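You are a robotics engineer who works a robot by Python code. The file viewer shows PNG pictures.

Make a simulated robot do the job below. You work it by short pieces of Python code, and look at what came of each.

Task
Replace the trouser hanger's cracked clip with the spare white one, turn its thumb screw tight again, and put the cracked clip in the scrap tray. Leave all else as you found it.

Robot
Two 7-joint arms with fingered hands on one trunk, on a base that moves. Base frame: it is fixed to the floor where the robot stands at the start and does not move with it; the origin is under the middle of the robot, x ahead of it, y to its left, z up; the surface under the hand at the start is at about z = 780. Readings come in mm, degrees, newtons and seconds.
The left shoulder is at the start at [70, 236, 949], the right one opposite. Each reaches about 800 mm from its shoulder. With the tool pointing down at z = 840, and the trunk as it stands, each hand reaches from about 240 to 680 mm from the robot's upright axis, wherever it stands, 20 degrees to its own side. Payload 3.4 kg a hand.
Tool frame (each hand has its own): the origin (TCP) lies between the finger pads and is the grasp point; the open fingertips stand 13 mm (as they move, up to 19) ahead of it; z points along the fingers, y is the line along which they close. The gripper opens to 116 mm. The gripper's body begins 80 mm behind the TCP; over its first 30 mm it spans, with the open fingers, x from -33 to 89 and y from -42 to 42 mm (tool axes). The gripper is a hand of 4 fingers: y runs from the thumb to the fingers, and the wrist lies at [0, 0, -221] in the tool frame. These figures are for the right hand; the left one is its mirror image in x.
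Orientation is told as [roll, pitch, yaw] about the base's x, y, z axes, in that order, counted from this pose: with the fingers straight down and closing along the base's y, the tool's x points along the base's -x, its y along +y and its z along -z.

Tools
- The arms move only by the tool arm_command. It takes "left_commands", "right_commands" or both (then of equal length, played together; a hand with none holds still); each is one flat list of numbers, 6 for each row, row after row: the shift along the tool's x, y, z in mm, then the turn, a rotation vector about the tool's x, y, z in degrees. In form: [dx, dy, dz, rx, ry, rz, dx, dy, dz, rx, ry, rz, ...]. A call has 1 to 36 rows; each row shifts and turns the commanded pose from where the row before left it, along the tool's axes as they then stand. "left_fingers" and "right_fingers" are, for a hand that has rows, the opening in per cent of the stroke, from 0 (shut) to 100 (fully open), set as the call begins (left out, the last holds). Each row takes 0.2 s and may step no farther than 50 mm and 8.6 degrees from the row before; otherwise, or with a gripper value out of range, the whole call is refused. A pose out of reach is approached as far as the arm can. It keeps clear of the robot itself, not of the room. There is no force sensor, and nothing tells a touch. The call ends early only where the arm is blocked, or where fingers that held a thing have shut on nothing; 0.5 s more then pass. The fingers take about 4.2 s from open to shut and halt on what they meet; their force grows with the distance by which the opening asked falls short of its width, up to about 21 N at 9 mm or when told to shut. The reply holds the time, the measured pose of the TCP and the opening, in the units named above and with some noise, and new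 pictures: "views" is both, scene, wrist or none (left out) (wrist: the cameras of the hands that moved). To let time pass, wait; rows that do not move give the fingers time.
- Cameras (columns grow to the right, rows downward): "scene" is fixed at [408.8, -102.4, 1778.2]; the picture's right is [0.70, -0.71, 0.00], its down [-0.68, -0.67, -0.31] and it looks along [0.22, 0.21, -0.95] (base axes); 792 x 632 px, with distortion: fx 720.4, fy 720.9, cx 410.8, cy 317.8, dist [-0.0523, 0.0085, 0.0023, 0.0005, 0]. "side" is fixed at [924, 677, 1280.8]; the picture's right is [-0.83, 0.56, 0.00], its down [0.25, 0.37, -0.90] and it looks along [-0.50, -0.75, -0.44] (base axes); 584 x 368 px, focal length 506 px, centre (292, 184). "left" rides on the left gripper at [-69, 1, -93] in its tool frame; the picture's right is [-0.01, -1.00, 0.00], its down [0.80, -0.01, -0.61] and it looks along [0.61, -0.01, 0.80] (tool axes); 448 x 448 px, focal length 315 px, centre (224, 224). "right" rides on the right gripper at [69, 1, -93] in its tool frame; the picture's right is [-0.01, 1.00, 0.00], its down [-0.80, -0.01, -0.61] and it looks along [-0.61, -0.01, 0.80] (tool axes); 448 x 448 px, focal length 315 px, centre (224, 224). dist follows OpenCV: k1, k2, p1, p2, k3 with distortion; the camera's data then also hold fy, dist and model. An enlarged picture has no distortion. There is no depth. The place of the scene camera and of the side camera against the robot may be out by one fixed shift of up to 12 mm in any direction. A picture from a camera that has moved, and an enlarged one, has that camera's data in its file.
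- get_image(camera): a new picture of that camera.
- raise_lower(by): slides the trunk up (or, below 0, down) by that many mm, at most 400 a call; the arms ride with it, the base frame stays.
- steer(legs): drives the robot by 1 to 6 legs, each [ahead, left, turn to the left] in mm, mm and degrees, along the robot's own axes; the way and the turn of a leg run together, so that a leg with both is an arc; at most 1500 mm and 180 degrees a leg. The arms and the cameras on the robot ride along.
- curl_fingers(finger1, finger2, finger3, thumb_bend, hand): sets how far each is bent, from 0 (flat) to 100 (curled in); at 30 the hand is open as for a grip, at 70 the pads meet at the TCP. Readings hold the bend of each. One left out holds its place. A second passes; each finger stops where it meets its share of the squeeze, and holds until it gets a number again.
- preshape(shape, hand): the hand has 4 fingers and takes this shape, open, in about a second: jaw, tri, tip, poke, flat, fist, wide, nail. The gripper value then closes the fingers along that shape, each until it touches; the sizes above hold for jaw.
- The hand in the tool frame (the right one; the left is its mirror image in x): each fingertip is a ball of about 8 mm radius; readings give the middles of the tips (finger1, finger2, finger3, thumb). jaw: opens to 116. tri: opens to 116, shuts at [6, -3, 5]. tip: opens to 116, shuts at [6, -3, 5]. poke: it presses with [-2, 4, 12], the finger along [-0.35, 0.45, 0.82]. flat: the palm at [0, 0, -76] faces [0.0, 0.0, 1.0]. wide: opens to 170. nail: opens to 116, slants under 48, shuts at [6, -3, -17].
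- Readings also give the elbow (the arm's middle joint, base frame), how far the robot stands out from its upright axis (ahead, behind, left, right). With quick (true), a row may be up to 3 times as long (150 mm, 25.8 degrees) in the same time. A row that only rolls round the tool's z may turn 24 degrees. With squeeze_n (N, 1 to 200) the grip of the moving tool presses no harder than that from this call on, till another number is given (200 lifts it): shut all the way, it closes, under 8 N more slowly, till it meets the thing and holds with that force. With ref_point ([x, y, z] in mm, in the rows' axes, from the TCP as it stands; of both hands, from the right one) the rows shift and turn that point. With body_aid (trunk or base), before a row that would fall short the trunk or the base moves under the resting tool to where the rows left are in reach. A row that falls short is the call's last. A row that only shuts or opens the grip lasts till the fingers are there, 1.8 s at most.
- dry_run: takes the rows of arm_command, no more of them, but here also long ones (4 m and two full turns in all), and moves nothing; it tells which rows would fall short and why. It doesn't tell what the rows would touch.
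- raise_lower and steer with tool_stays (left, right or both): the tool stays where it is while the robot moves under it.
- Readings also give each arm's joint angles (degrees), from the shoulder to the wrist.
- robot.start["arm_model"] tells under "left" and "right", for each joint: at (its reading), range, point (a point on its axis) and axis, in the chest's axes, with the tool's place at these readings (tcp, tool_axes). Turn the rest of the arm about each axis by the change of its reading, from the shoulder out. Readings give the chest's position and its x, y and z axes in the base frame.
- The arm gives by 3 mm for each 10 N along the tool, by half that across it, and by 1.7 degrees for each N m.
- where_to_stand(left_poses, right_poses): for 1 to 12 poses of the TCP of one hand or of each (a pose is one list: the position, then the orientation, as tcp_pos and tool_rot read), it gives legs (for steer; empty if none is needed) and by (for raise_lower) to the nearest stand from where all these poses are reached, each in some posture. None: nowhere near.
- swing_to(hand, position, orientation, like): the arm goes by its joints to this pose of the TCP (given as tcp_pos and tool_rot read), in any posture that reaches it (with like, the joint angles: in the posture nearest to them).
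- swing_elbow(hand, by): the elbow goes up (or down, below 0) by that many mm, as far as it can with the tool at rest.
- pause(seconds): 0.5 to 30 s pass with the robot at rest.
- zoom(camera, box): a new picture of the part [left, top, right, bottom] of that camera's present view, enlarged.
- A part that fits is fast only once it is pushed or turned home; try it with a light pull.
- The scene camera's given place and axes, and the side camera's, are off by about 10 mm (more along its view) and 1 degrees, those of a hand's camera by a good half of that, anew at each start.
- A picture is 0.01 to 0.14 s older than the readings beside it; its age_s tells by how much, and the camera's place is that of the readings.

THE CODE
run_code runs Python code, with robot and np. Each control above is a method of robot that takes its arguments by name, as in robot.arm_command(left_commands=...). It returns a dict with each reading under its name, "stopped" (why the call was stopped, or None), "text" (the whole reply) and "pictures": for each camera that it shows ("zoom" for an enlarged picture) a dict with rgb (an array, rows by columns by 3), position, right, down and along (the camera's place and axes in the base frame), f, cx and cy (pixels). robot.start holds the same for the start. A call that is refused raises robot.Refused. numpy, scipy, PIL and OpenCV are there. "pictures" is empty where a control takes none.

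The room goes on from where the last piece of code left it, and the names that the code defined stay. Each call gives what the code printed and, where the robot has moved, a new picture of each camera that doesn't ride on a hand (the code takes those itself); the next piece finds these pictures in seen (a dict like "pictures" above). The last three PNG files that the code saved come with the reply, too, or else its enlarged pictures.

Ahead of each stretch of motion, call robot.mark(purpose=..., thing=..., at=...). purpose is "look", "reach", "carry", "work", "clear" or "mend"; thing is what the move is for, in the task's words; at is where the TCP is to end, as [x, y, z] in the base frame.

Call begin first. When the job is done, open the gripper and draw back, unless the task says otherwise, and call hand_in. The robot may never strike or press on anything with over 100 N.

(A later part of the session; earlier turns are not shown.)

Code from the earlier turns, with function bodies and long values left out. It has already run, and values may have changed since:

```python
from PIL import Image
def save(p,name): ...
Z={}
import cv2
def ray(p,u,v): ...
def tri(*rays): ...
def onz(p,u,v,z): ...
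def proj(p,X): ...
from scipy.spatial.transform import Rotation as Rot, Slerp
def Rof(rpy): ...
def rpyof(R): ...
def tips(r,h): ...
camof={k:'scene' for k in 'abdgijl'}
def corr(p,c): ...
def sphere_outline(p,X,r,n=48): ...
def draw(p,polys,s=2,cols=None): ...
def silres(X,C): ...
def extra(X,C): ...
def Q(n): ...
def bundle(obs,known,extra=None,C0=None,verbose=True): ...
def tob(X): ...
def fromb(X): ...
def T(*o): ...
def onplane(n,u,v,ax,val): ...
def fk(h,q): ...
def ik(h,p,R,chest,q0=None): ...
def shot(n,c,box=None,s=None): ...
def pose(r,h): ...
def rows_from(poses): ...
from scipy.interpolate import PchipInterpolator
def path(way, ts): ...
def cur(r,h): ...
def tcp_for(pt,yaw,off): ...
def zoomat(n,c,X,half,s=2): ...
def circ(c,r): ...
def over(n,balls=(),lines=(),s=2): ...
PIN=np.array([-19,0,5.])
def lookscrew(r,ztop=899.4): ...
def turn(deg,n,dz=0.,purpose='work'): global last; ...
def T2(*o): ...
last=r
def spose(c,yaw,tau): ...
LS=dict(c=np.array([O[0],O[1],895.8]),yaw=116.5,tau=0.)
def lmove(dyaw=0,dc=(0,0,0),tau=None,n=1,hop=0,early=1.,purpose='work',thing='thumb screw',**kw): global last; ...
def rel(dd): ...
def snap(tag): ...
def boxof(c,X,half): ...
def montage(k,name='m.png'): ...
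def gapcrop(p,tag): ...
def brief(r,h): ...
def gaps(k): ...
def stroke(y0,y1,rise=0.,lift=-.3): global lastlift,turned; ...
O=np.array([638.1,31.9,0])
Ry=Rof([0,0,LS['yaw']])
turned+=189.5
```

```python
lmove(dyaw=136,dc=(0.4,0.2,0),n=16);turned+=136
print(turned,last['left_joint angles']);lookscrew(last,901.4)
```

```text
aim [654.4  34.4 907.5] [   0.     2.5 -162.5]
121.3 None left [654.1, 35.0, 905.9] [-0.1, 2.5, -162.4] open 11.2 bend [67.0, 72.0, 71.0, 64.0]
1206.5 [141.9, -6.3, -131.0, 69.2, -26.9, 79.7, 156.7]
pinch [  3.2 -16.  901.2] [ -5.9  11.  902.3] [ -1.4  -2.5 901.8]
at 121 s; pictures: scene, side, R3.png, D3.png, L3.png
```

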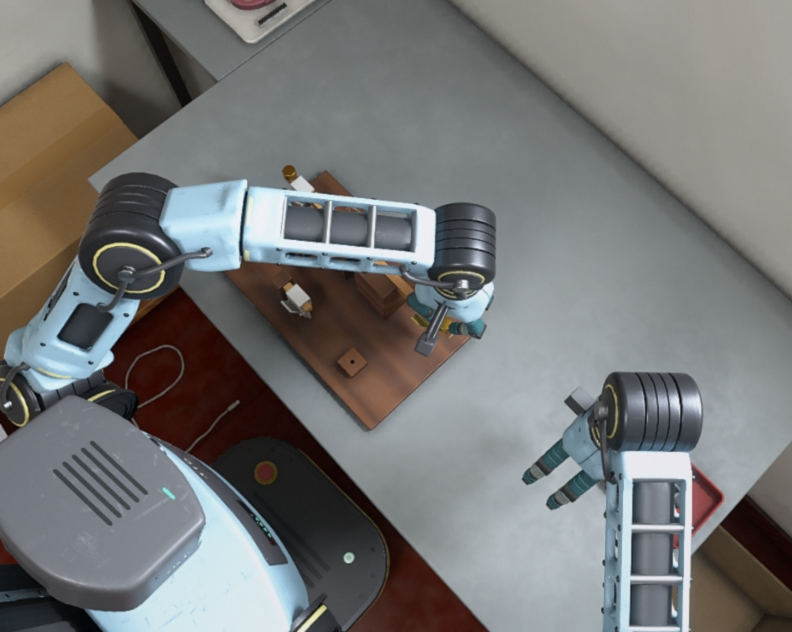

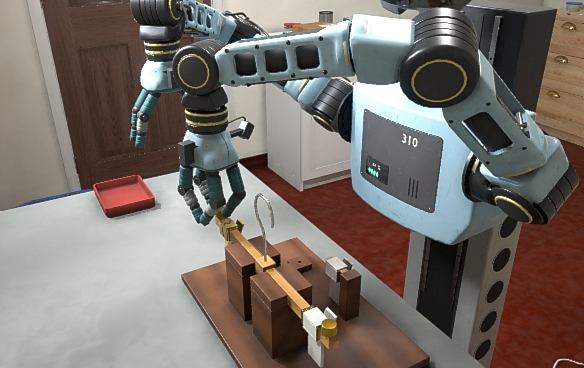

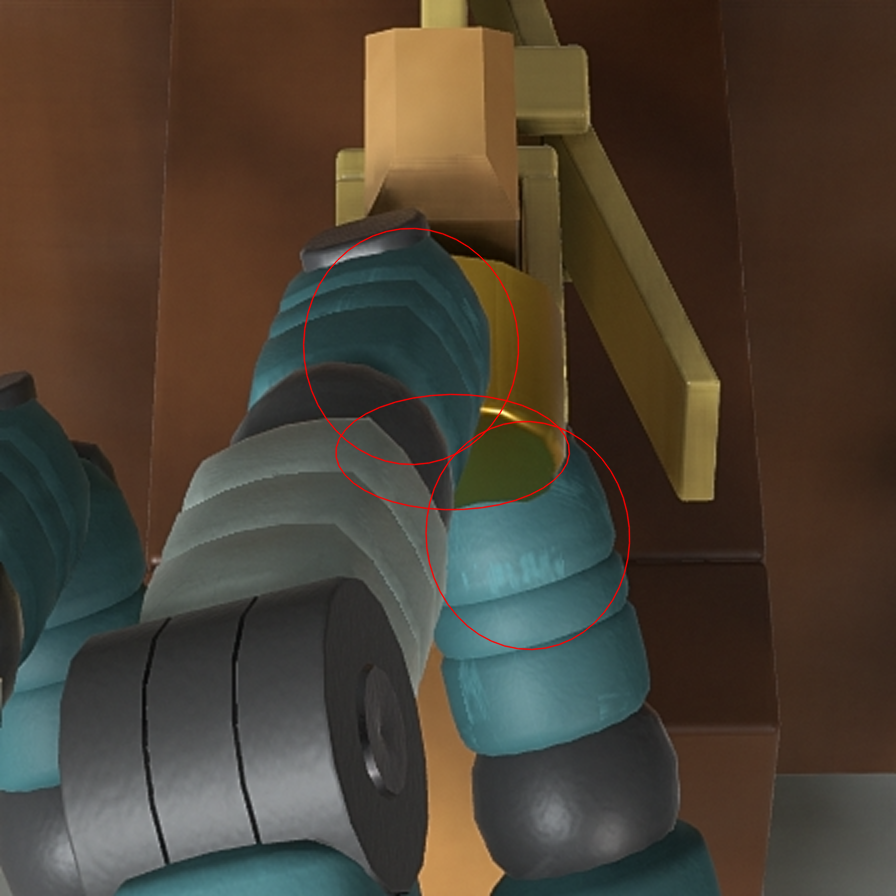

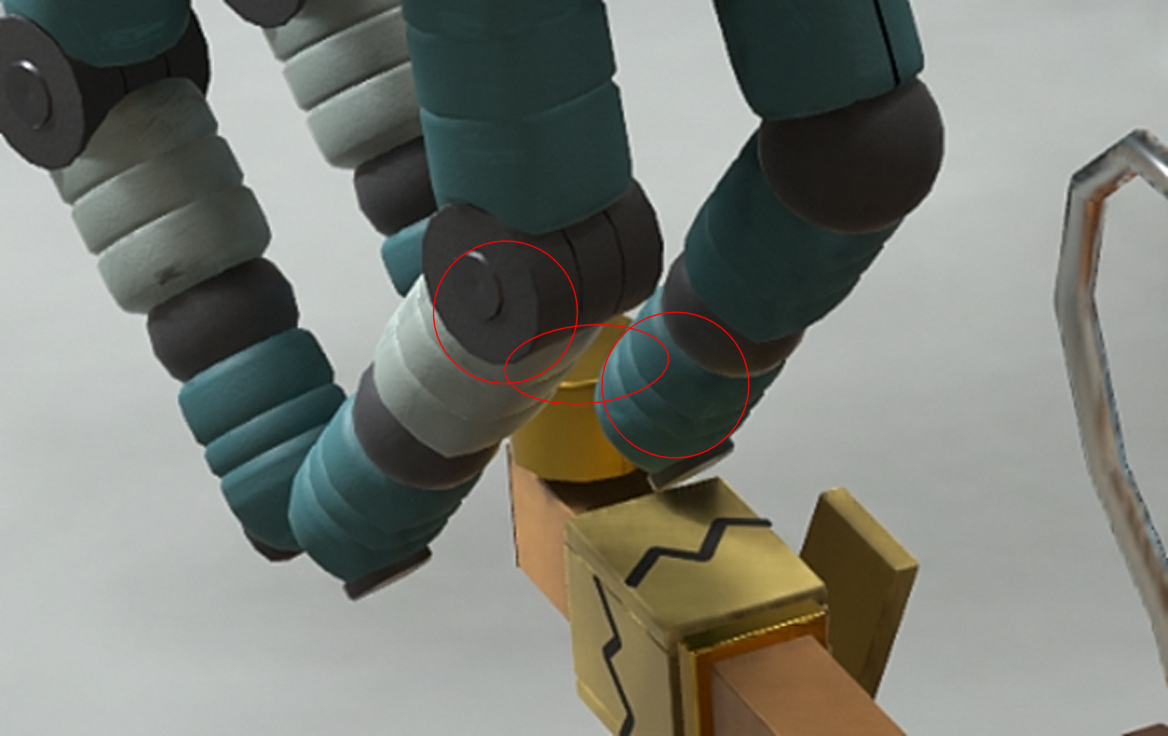

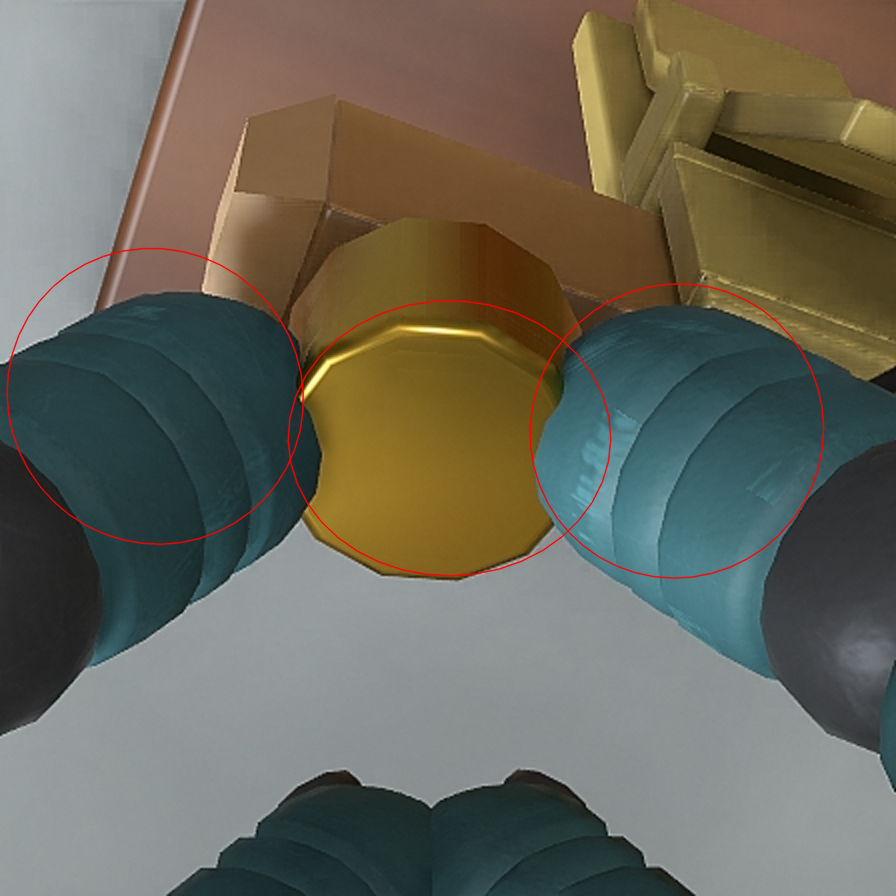

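```python
LSfree=dict(LS)
lmove(dc=(0,0,3),n=2)
lookscrew(last,901.4)
```

```text
aim [654.4  34.4 910.5] [   0.     2.5 -162.5]
122.1 None left [655.5, 34.9, 907.5] [-0.1, 2.5, -162.4] open 11.2 bend [67.0, 72.0, 71.0, 64.0]
pinch [  4.6 -16.  902.8] [ -4.5  11.  903.9] [  0.   -2.5 903.4]
at 122 s; pictures: scene, side, R3.png, D3.png, L3.png
```

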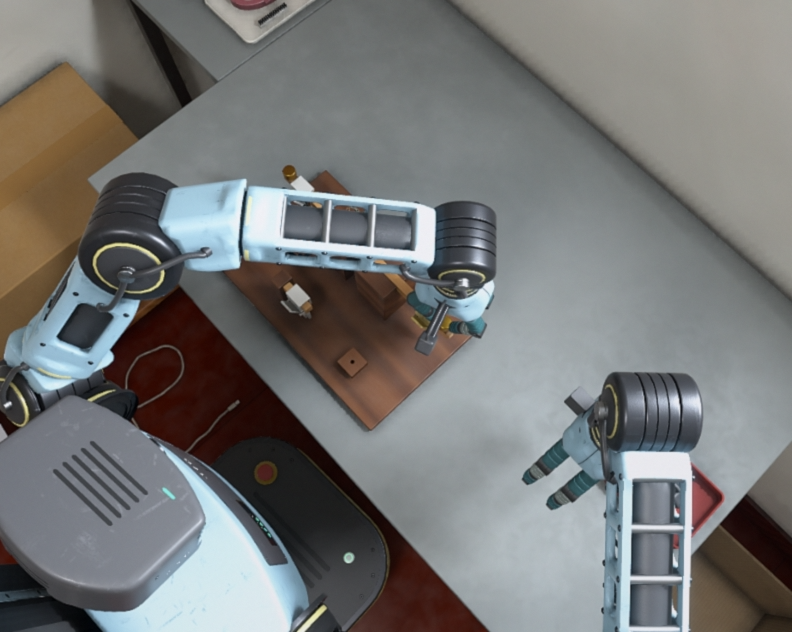

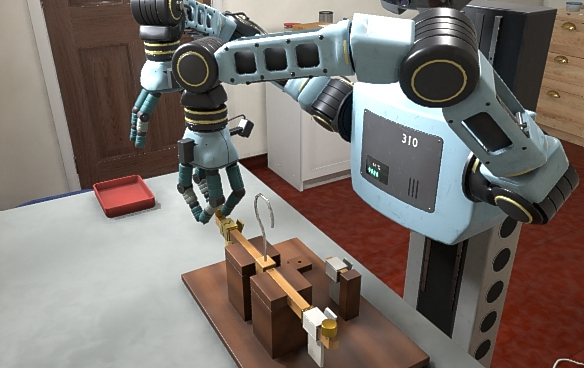

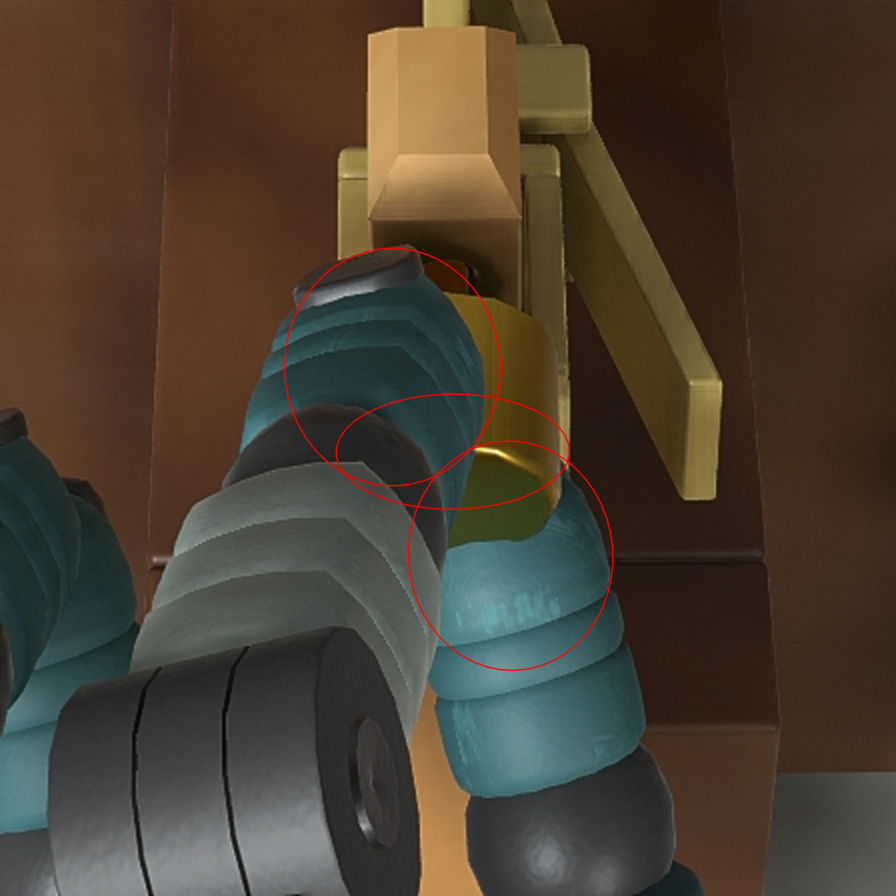

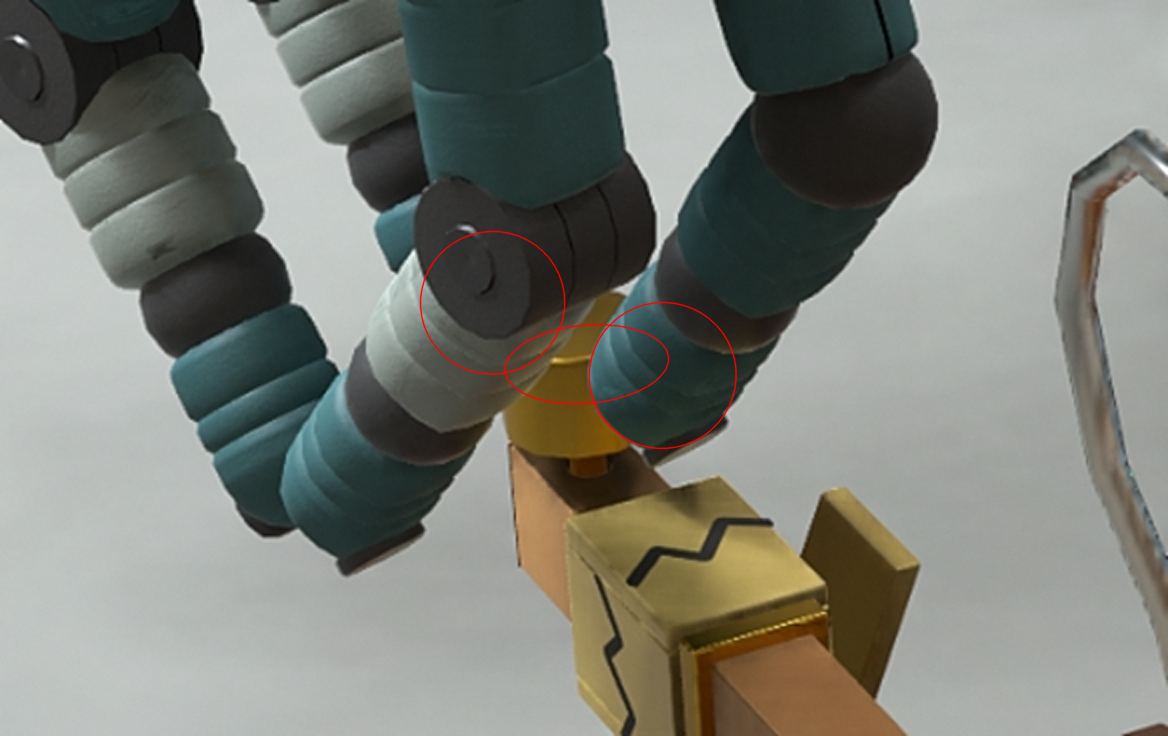

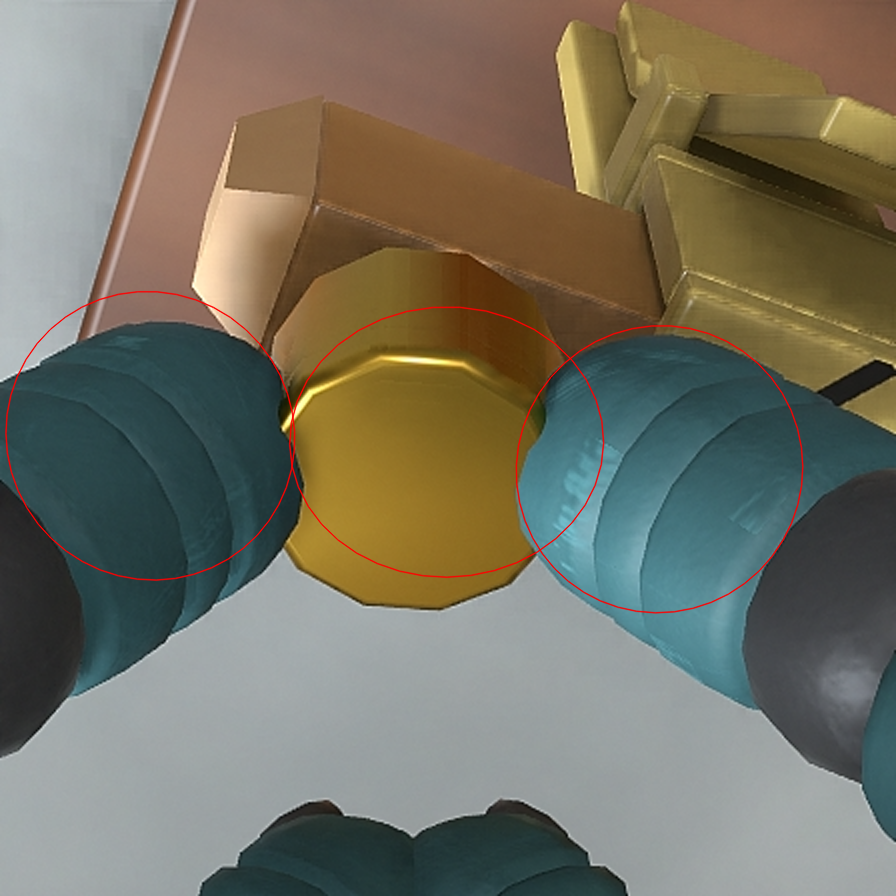

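```python
HBOX=[215,95,335,215]
shot('_','left');print(proj(Q('_'),pose(last,'left')[0]+pose(last,'left')[1]@PIN))
u,v=proj(Q('_'),pose(last,'left')[0]+pose(last,'left')[1]@PIN);HBOX=[round(u-50),round(v-55),round(u+50),round(v+45)]
HOLD=[]
def holdcheck():
    shot('H','left',HBOX);HOLD.append((last['time'],Z['H']['rgb']))
    ims=[]
    for t,im in [HOLD[0]]+HOLD[1:][-2:]:
        im=im.copy();cv2.putText(im,str(t),(5,30),0,.9,(255,255,255),2)
        for k in range(0,448,56): cv2.line(im,(k,0),(k,447),(255,0,0),1);cv2.line(im,(0,k),(447,k),(255,0,0),1)
        ims.append(im)
    Image.fromarray(np.hstack(ims)).save('hold.png')
holdcheck()
lmove(dc=(-.3,0,15),n=4,purpose='carry')
zoomat('R3','right',[O[0],O[1],903],38);zoomat('D3','side',[O[0],O[1],903],26);holdcheck()
```

```text
[217.8 176.4]
aim [654.1  34.4 925.5] [   0.     2.5 -162.5]
123.2 None left [655.7, 35.5, 924.3] [0.0, 2.5, -162.4] open 11.2 bend [67.0, 72.0, 71.0, 64.0]
at 123 s; pictures: scene, side, R3.png, D3.png, hold.png
```

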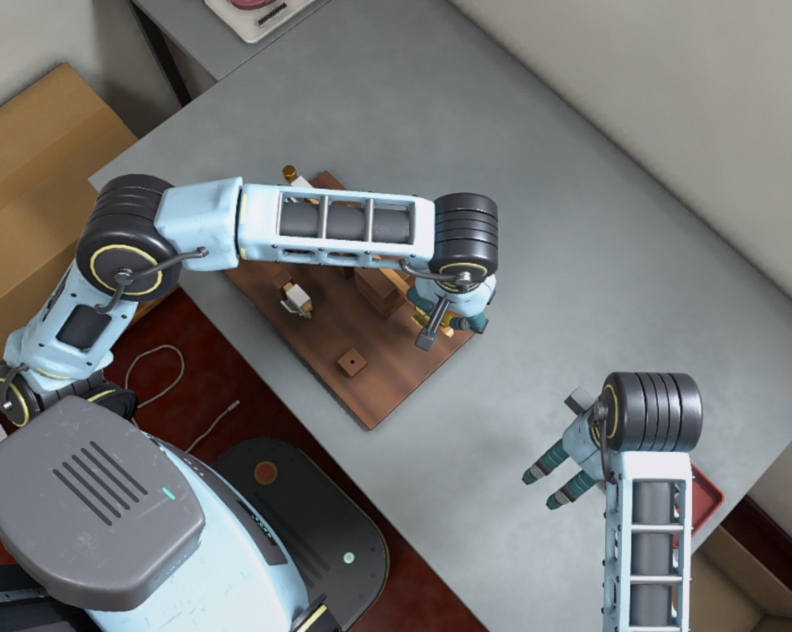

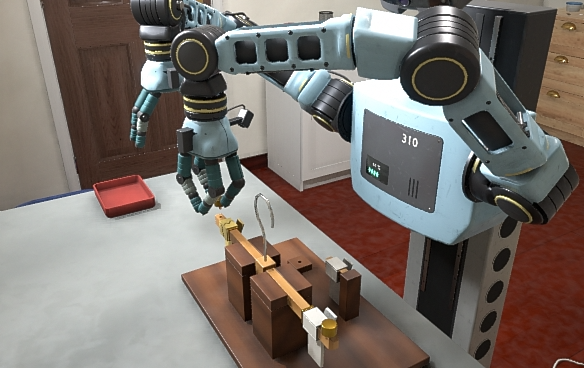

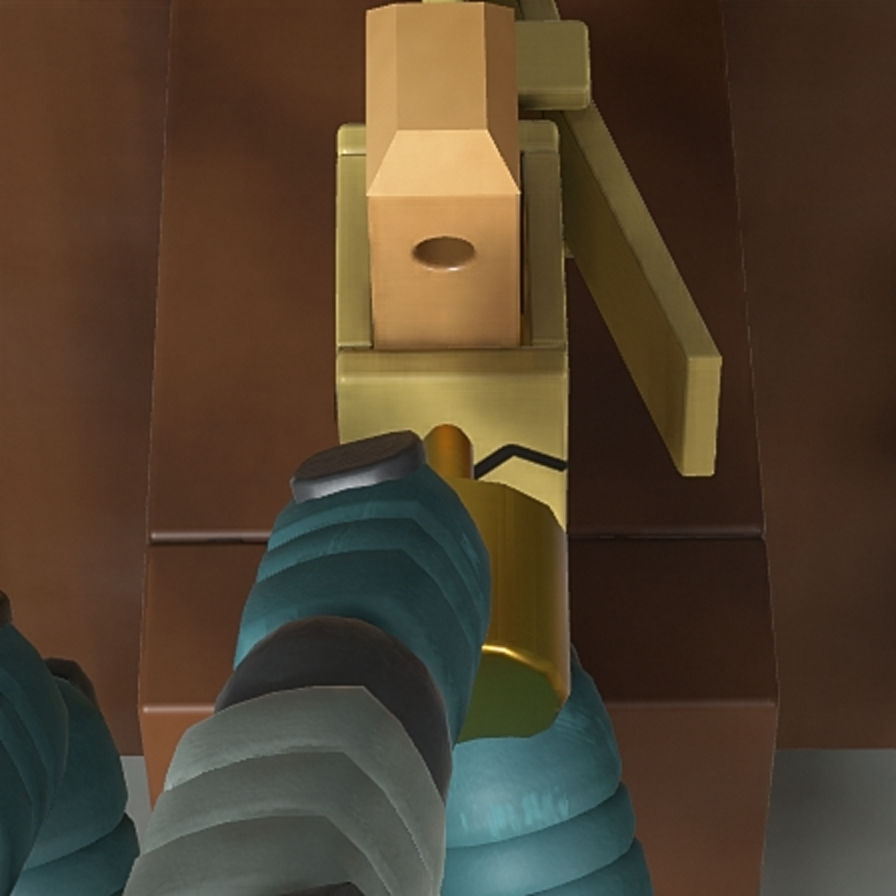

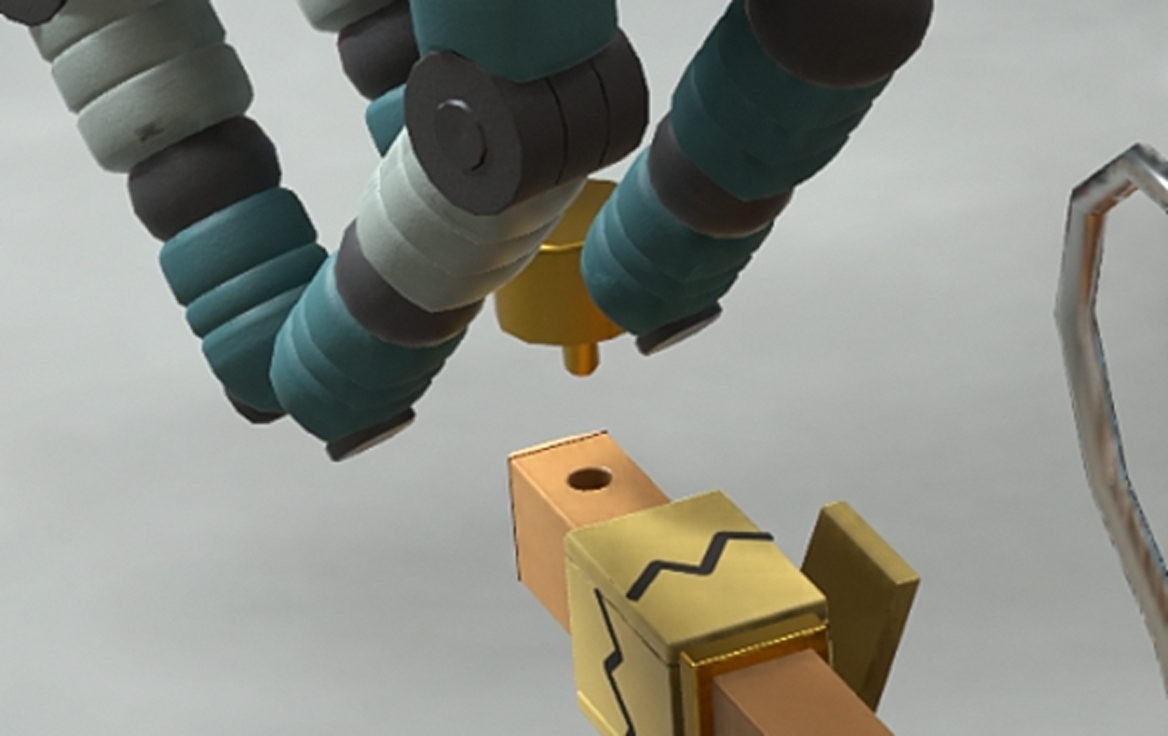

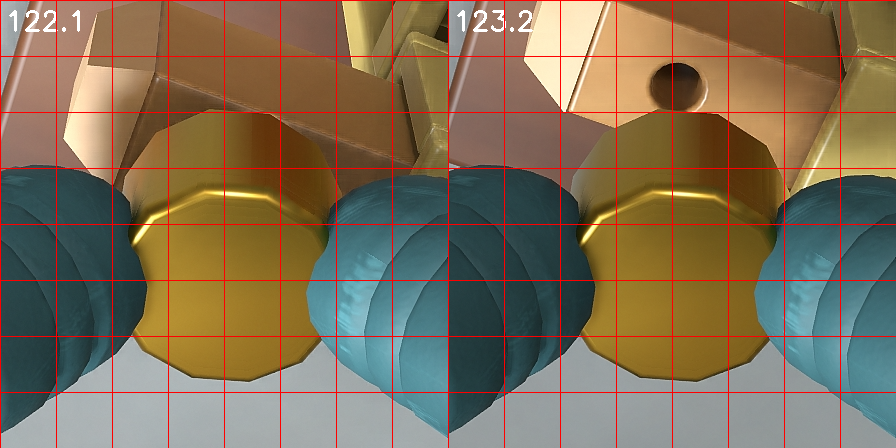

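```python
Z['R_out']=Z['R3'];Z['D_out']=Z['D3'];camof['R_out']='right';camof['D_out']='side'
LSout=dict(LS)
print('hole',T2(('R3',443,252),('D3',590,479)),onz(Q('D3'),295,239.5,887.5),'shank end',T2(('R3',448,433),('D3',582,370)))
print('clip',[onz(Q('D3'),u/2,v/2,889.9) for u,v in[(566,533),(721,490),(826,601),(669,648)]])
shot('b2','scene',[262,262,332,332],1);shot('p2','side',[290,245,375,345],2);shot('t2','side',[80,165,170,222],2)
```

```text
hole (array([638.3,  30.7, 887.9]), array([0.2, 0.2])) [637.8  30.  887.5] shank end (array([638.3,  31.2, 902.1]), array([0., 0.]))
clip [array([647. ,  43.1, 889.9]), array([628.6,  44.2, 889.9]), array([630.2,  71.9, 889.9]), array([648.6,  71.2, 889.9])]
at 123 s; pictures: b2.png, p2.png, t2.png
```

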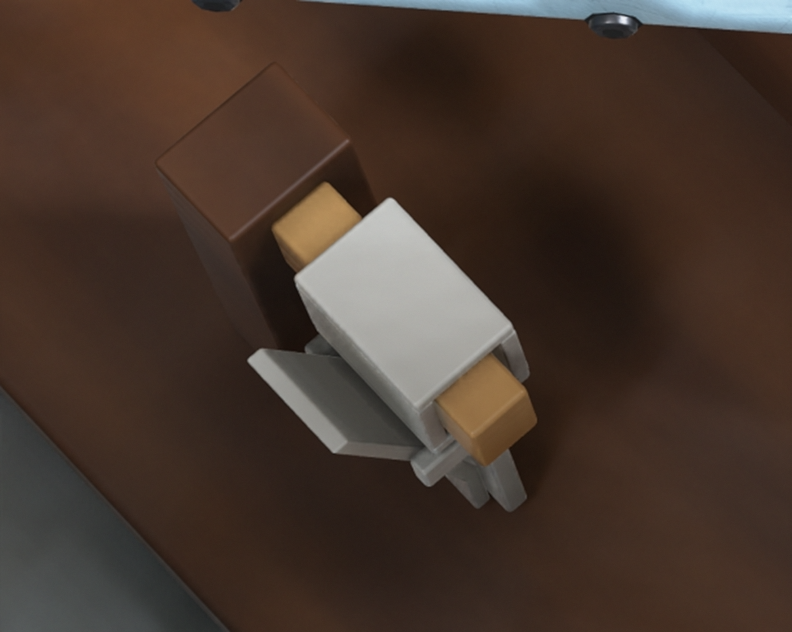

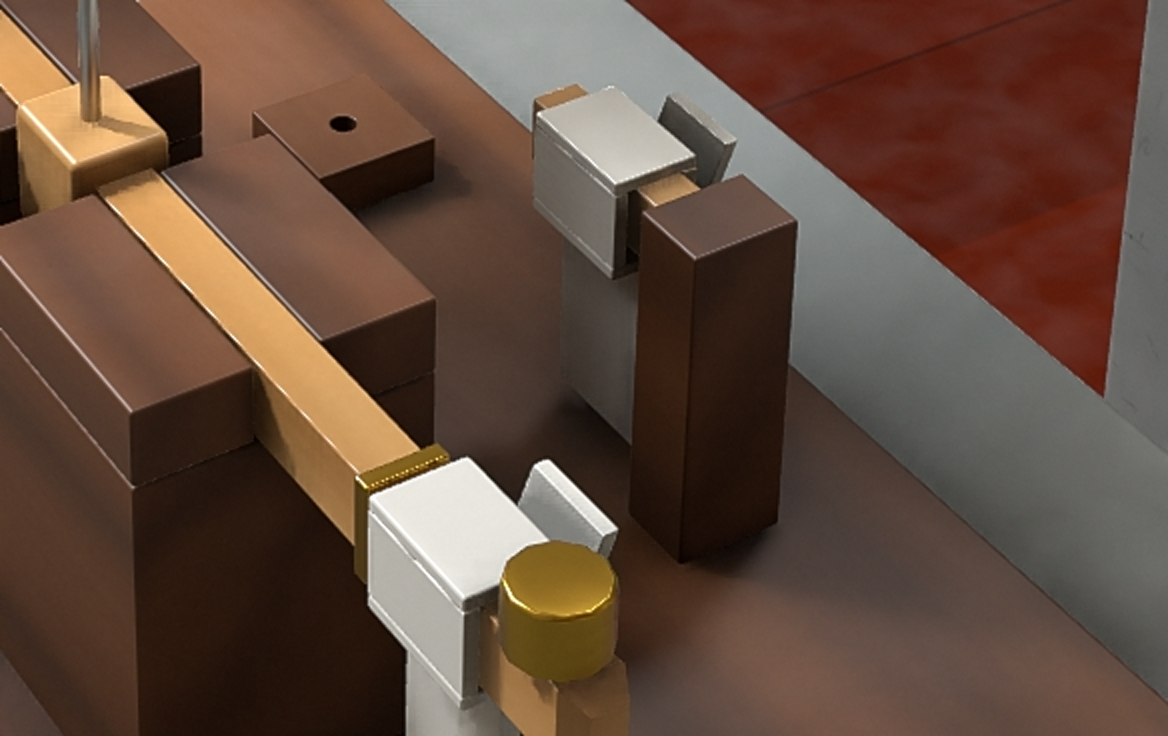

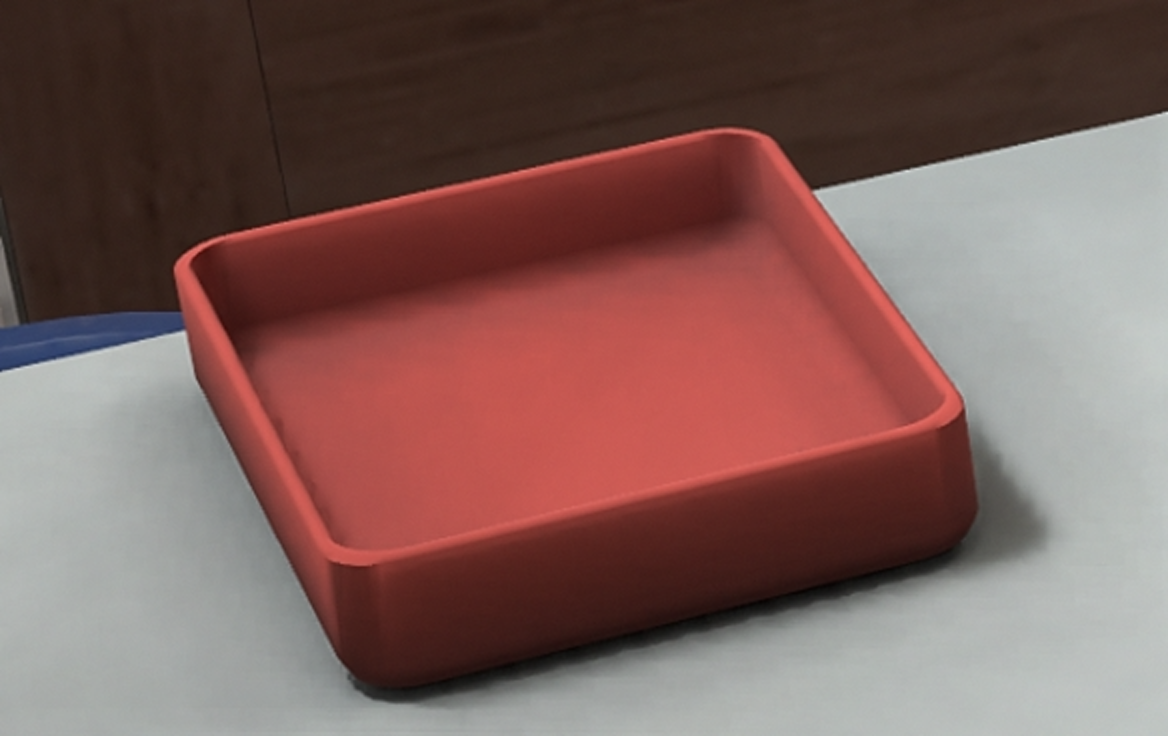

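```python
def T3(*o):
    X,e=tri(*[ray(Q(n),u,v) for n,u,v in o]);return X,np.array(e)
sp=[T3(('b2',a,b),('p2',c/2,d/2)) for a,b,c,d in[(391,198,615,186),(296,276,696,158),(421,406,611,86),(514,327,535,113)]]
print(sp);SP=np.mean([s[0] for s in sp],0);print('spare top',SP)
sl=onz(Q('p2'),559/2,578/2,899.5);print('screwL',sl)
HOLE=np.array([638.1,30.5,887.6]);d=sl-HOLE;yawb=np.degrees(np.arctan2(d[1],d[0]))-90;print(yawb,np.linalg.norm(d[:2]))
O=HOLE*[1,1,0];Rb=Rot.from_euler('z',yawb,degrees=True).as_matrix();print(tob(SP))
for (a,b),(c,d) in zip([(653,431),(723,496),(677,549),(607,480)],[(345,562),(180,258),(745,129),(962,412)]): print('tray',T3(('S0',a,b),('t2',c/2,d/2)))
print(onz(Q('t2'),375/2,686/2,778))
PINR=np.array([19,0,5.])
def rpose(c,tau,rho,yaw=None):
    R=Rot.from_euler('z',yawb if yaw is None else yaw,degrees=True).as_matrix()@Rot.from_euler('y',-rho,degrees=True).as_matrix()@Rof([0,0,90])@Rot.from_euler('y',-tau,degrees=True).as_matrix()
    return np.array(c,float)-R@PINR,R
def rpath(way,ts):
    f=PchipInterpolator(ts,np.array(way,float));return [rpose(w[:3],*w[3:]) for w in f(np.arange(ts[-1]+1))]
def lpath(way,ts):
    f=PchipInterpolator(ts,np.array(way,float));return [spose(w[:3],*w[3:]) for w in f(np.arange(ts[-1]+1))]
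p,R=pose(last,'right');RS=list(p+R@PINR)+[0,0,-3.45];print(RS,last['right_tool_rot'])
G1=fromb([-4.5,27.3,879.7]);G2=fromb(tob(SP)+[-4.5,0,-10.2])
way=[RS,list(G1+[0,0,40])+[40,10.5,yawb],list(G1)+[40,10.5,yawb],list(fromb([-4.5,-40,880]))+[40,10.5,yawb],[698,-312,816,-25,10.5,yawb],list(G2+[0,-60,60])+[40,10.5,yawb],list(G2)+[40,10.5,yawb],list(fromb([-4.5,-40,880]))+[40,10.5,yawb]]
ps=[rpose(w[:3],*w[3:]) for w in way]
print(robot.dry_run(right_commands=rows_from(ps))['text'])
q=last['right_joint angles']
for p,R in ps:
    q,e,el=ik('right',p,R,np.array(last['chest position']),q);print(q,round(e,1),'elbow',el,'wrist',p+R@[0,0,-221],'cam',p+R@[69,0,-93],'idle',p+R@[-19,0,5])
```

```text
[(array([552. , 217. , 862.9]), array([0.3, 0.3])), (array([533.6, 218.4, 862.8]), array([0.1, 0.1])), (array([532.3, 190.3, 863. ]), array([0.2, 0.2])), (array([550.3, 189.3, 863. ]), array([0.2, 0.2]))]
spare top [542.  203.8 862.9]
screwL [652.3 329.7 899.5]
-2.7212649431054956 299.54568868160106
[-104.2  168.5  862.9]
tray (array([ 748.9, -262.5,  802.5]), array([1.2, 1.2]))
tray (array([ 744. , -383.8,  803.6]), array([0.2, 0.2]))
tray (array([ 648.7, -379.8,  803.6]), array([0.9, 0.9]))
tray (array([ 654.1, -257.3,  802.9]), array([0.5, 0.5]))
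[ 748.1 -268.1  778. ]
[np.float64(620.6319018985438), np.float64(-209.8552891849889), np.float64(955.3668539919034), 0, 0, -3.45] [0.1, -0.1, 86.5]
right hand would fall short: row 7 (row 7: the arm would meet the other arm; short by 168.0 mm and 0.0 degrees; another posture of the arm reaches the last pose; with body_aid the robot looks for a place from which the rows are in reach)
right fingertips at the last pose, as now bent (base frame): [[566.0, -6.0, 868.0], [563.0, 23.0, 892.0], [693.0, 17.0, 916.0], [696.0, -12.0, 892.0]]
[ 135.4   51.2 -107.9   93.7  -60.9  106.6   45.8] 0.0 elbow [ 392.8 -365.4 1081.6] wrist [ 621.8 -190.9 1181.4] cam [ 617.6 -259.8 1053.4] idle [ 622.9 -171.9  955.4]
[118.4  42.6 -95.4 107.6 -58.3  56.5  62.6] 0.0 elbow [ 447.  -333.3 1053.4] wrist [ 595.   -71.  1101.9] cam [622.3 -42.8 961.9] idle [631.8  87.3 943.7]
[115.4  43.8 -98.4 111.3 -62.4  51.7  63. ] 0.0 elbow [ 449.3 -338.2 1040.1] wrist [ 595.   -71.  1061.9] cam [622.3 -42.8 921.9] idle [631.8  87.3 903.7]
[115.9  56.3 -98.9 115.  -58.6  56.5  54.1] 0.0 elbow [ 411.2 -381.  1023.4] wrist [ 591.8 -138.2 1062.2] cam [ 619.1 -110.1  922.2] idle [628.6  20.  904. ]
[ 125.5   50.8 -125.6   98.5  -94.5   90.9   46. ] 0.0 elbow [ 416.6 -366.5 1047.9] wrist [ 667.5 -197.7 1009.5] cam [ 677.8 -314.9  924.1] idle [ 702.6 -277.7  800.2]
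[117.8  31.5 -87.6 119.9 -72.8  53.   92.3] 0.0 elbow [ 470.4 -287.6 1067.8] wrist [ 497.6   15.  1095. ] cam [524.9  43.2 954.9] idle [534.5 173.3 936.7]
[114.1  18.6 -94.3 115.7 -85.9  45.6 102.2] 0.0 elbow [ 497.3 -229.2 1058.8] wrist [ 497.6   75.  1035. ] cam [524.9 103.2 894.9] idle [534.5 233.3 876.7]
[110.4  56.6 -92.6 115.  -61.6  58.9  55.8] 0.0 elbow [ 415.6 -381.8 1010.2] wrist [ 591.8 -138.2 1062.2] cam [ 619.1 -110.1  922.2] idle [628.6  20.  904. ]
at 123 s; pictures: scene, side
```

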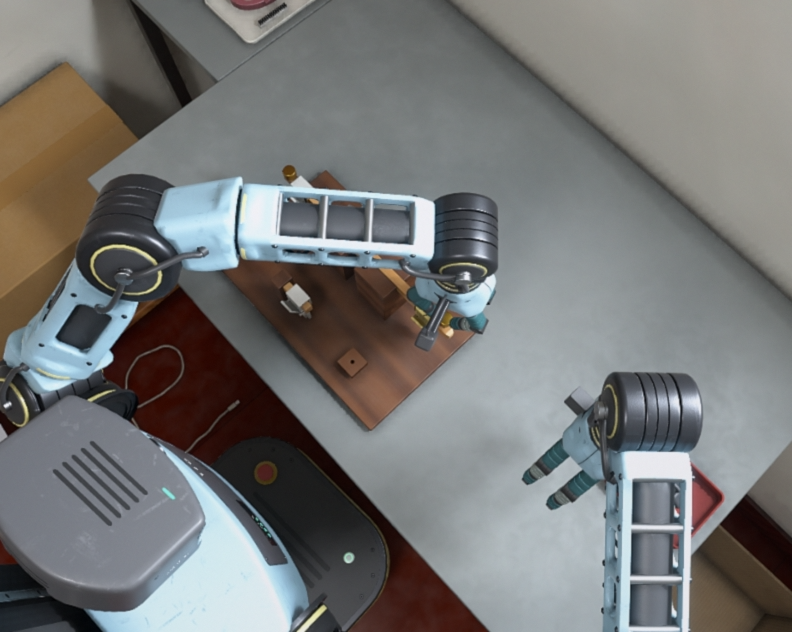

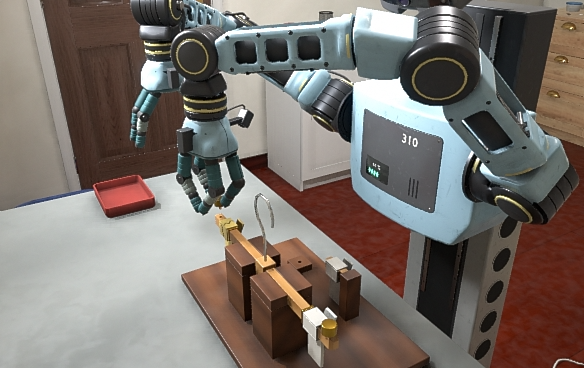

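```python
c=LS['c'];ly=LS['yaw']
Lway=[list(c)+[ly,2.5],[c[0]-3,c[1]+8,1000,ly,2.5],[615,130,1042,ly,2.5],[595,300,1040,ly,2.5],[580,455,985,ly,2.5],[580,455,985,ly,2.5]];Lt=[0,3,7,12,17,20]
pre=G1+Rb@[0,-12,32]
Rway=[RS,RS,list(pre+[0,-70,15])+[32,8.5,yawb],list(pre)+[40,10.5,yawb]];Rt=[0,5,15,20]
lr=rows_from(lpath(Lway,Lt));rr=rows_from(rpath(Rway,Rt))
print(np.abs(np.array(lr).reshape(-1,6)).max(0),np.abs(np.array(rr).reshape(-1,6)).max(0))
t=robot.dry_run(left_commands=lr,right_commands=rr)['text'];print(t)
if t.startswith('every'):
    robot.mark(purpose='reach',thing='cracked clip',at=[float(x) for x in rpose(pre,40,10.5)[0]])
    robot.preshape(shape='tip',hand='right')
    r=robot.arm_command(left_commands=lr,right_commands=rr,right_fingers=42);last=r
    LS['c']=np.array(Lway[-1][:3],float);RS=Rway[-1]
    brief(r,'left');brief(r,'right');print(rpose(pre,40,10.5)[0],rpyof(rpose(pre,40,10.5)[1]))
    holdcheck()
    shot('R4','right');zoomat('D4','side',G1+[0,0,15],45)
    top=[fromb([x,y,889.9]) for x,y in[(-9.5,13.3),(9.5,13.3),(9.5,41.3),(-9.5,41.3),(-9.5,13.3)]]
    for n in('R4','D4'): over(n,tips(r,'right'),[top,circ(HOLE,2.5)])
```

```text
[ 7.9 40.3 32.4  0.   0.   0. ] [22.6  1.3 11.5  1.1  4.4  0.5]
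every row is in reach
left fingertips at the last pose, as now bent (base frame): [[585.0, 443.0, 984.0], [618.0, 463.0, 986.0], [615.0, 473.0, 986.0], [577.0, 470.0, 985.0]]
right fingertips at the last pose, as now bent (base frame): [[568.0, 49.0, 900.0], [565.0, 79.0, 924.0], [695.0, 73.0, 948.0], [698.0, 44.0, 924.0]]
129.5 None left [598.7, 462.6, 987.7] [0.0, 2.4, -162.4] open 11.1 bend [67.0, 72.0, 71.0, 64.0]
129.5 None right [630.7, 57.0, 929.2] [-13.3, -39.3, 95.9] open 48.8 bend [53.0, 53.0, 53.0, 53.0]
[631.9  57.5 927.5] [-13.6 -39.2  96. ]
at 130 s; pictures: scene, side, hold.png, R4.png, D4.png
```

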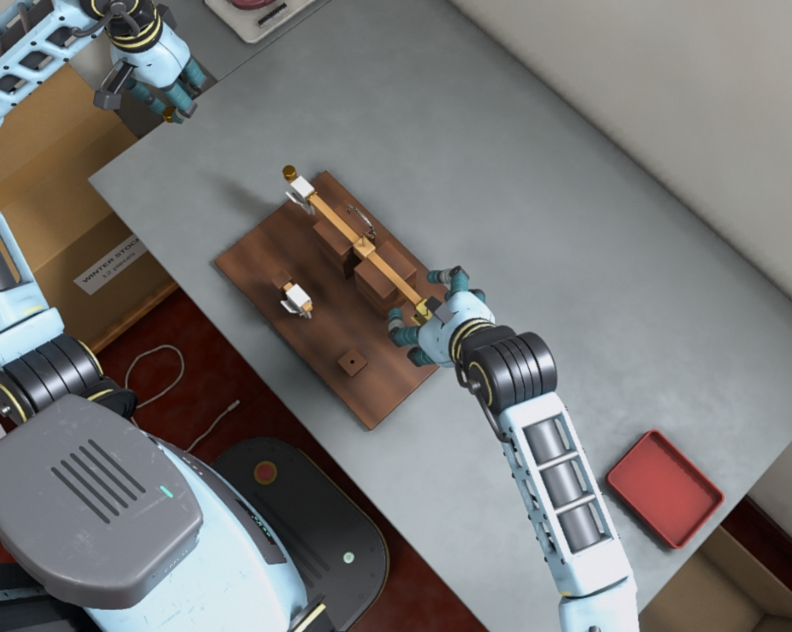

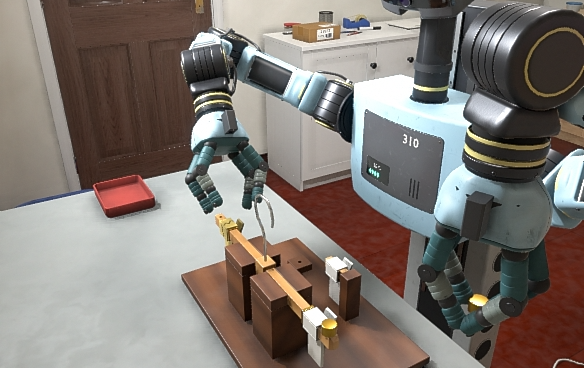

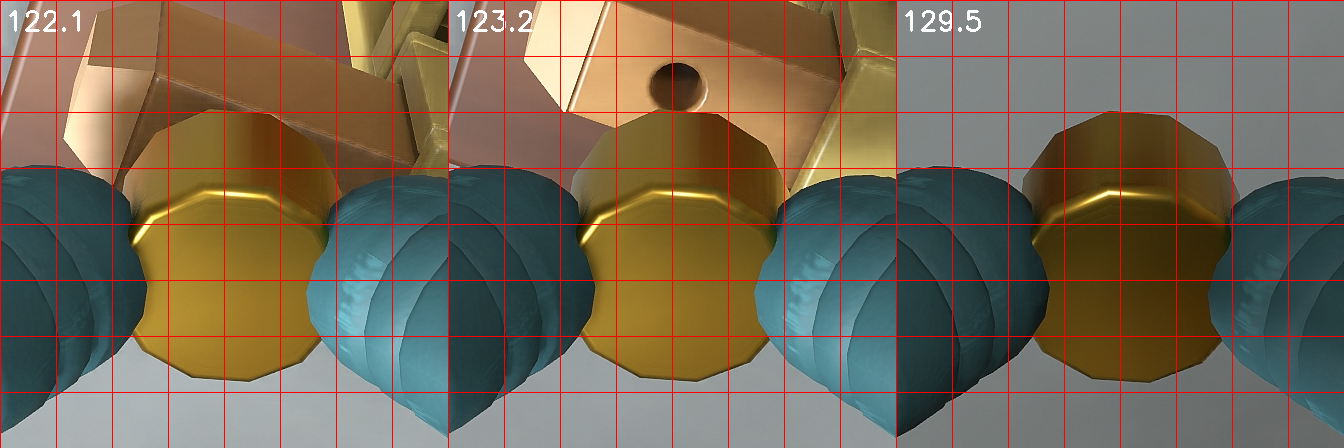

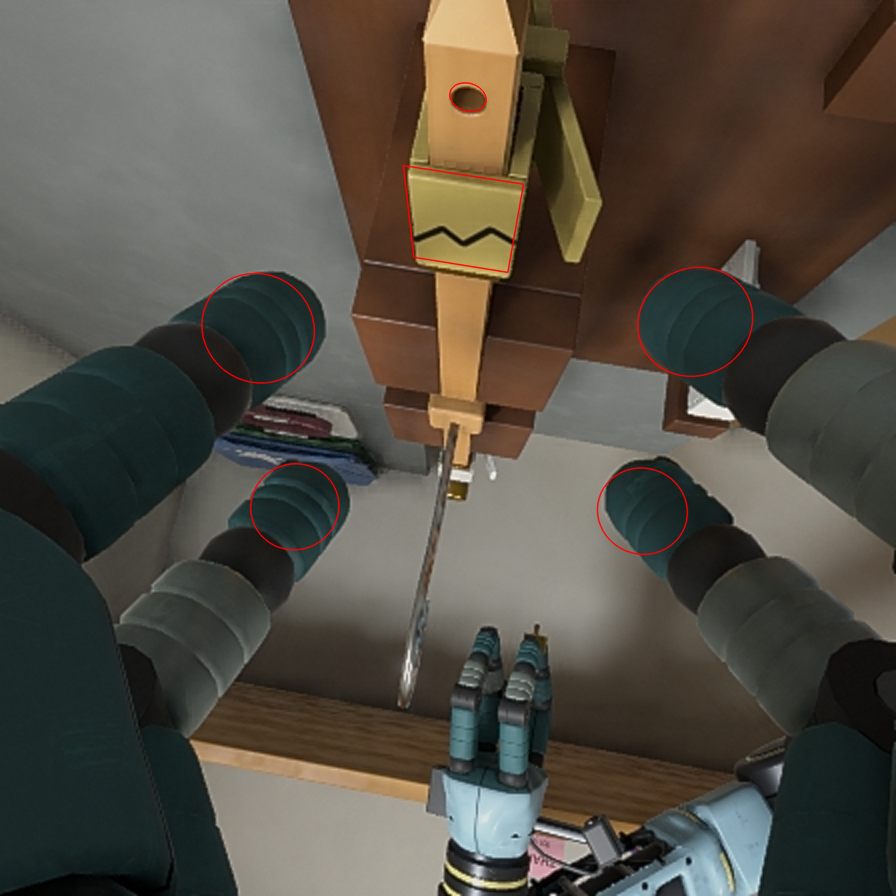

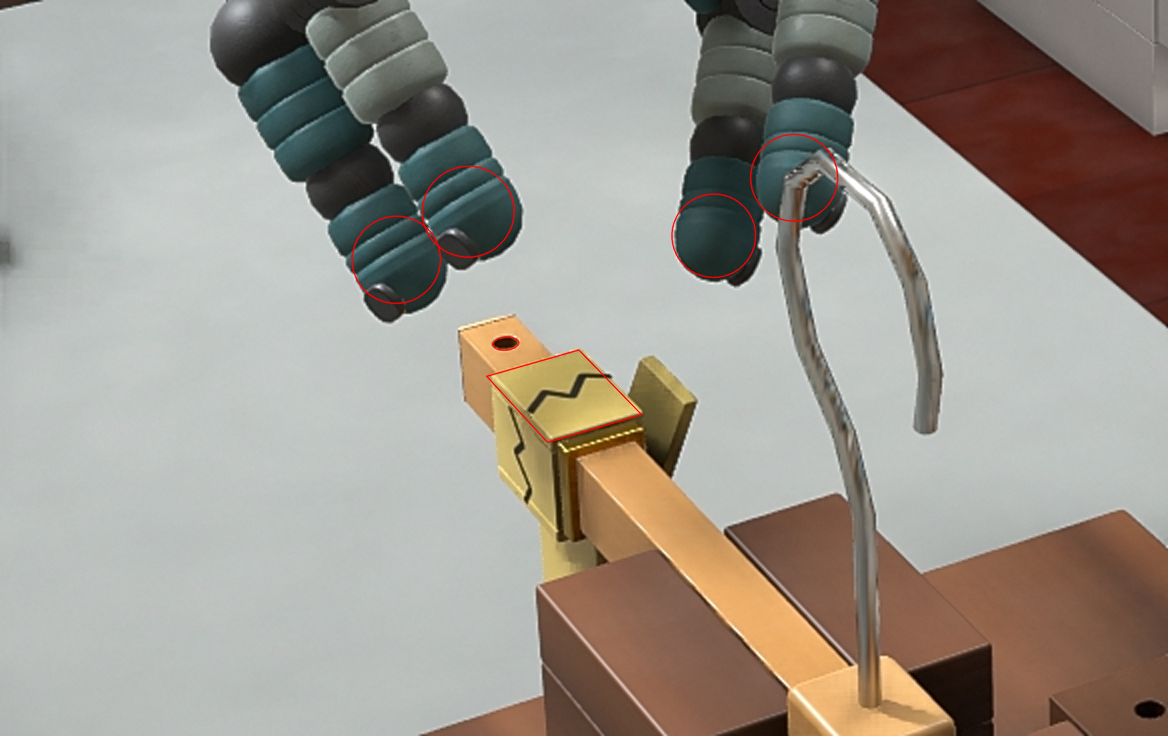

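```python
def rmove(way,ts,purpose,thing,**kw):
    global last,RS
    way=[list(RS)]+[list(w) for w in way];ps=rpath(way,[0]+list(ts))
    robot.mark(purpose=purpose,thing=thing,at=[float(x) for x in ps[-1][0]])
    r=robot.arm_command(right_commands=rows_from(ps),**kw);last=r;RS=way[-1]
    print('aim',ps[-1][0],rpyof(ps[-1][1]));brief(r,'right');return r
def W(c,tau=40,rho=10.5): return list(c)+[tau,rho,yawb]
RS=W(np.array(RS[:3])+[-1.7,-0.4,1.1])
rmove([W(G1)],[4],'reach','cracked clip')
def lookclip(c,lines=()):
    zoomat('R4','right',c,150);zoomat('D4','side',np.array(c)+[0,0,-8],42)
    for n in('R4','D4'): over(n,[],lines)
    t=tips(last,'right');print('tips',tob(t[0]),tob(t[3]),tob((t[0]+t[3])/2),'idle',tob(t[1]),tob(t[2]))
lookclip(G1)
```

```text
aim [632.5  69.4 895.5] [-13.6 -39.2  96. ]
130.8 None right [632.3, 70.4, 895.9] [-13.3, -39.1, 95.9] open 48.8 bend [53.0, 53.0, 53.0, 53.0]
tips [-37.2  28.5 874.2] [ 26.5  27.7 886.8] [ -5.3  28.1 880.5] idle [-40.7  57.6 898.7] [ 23.1  57.4 909.3]
at 131 s; pictures: scene, side, R4.png, D4.png
```

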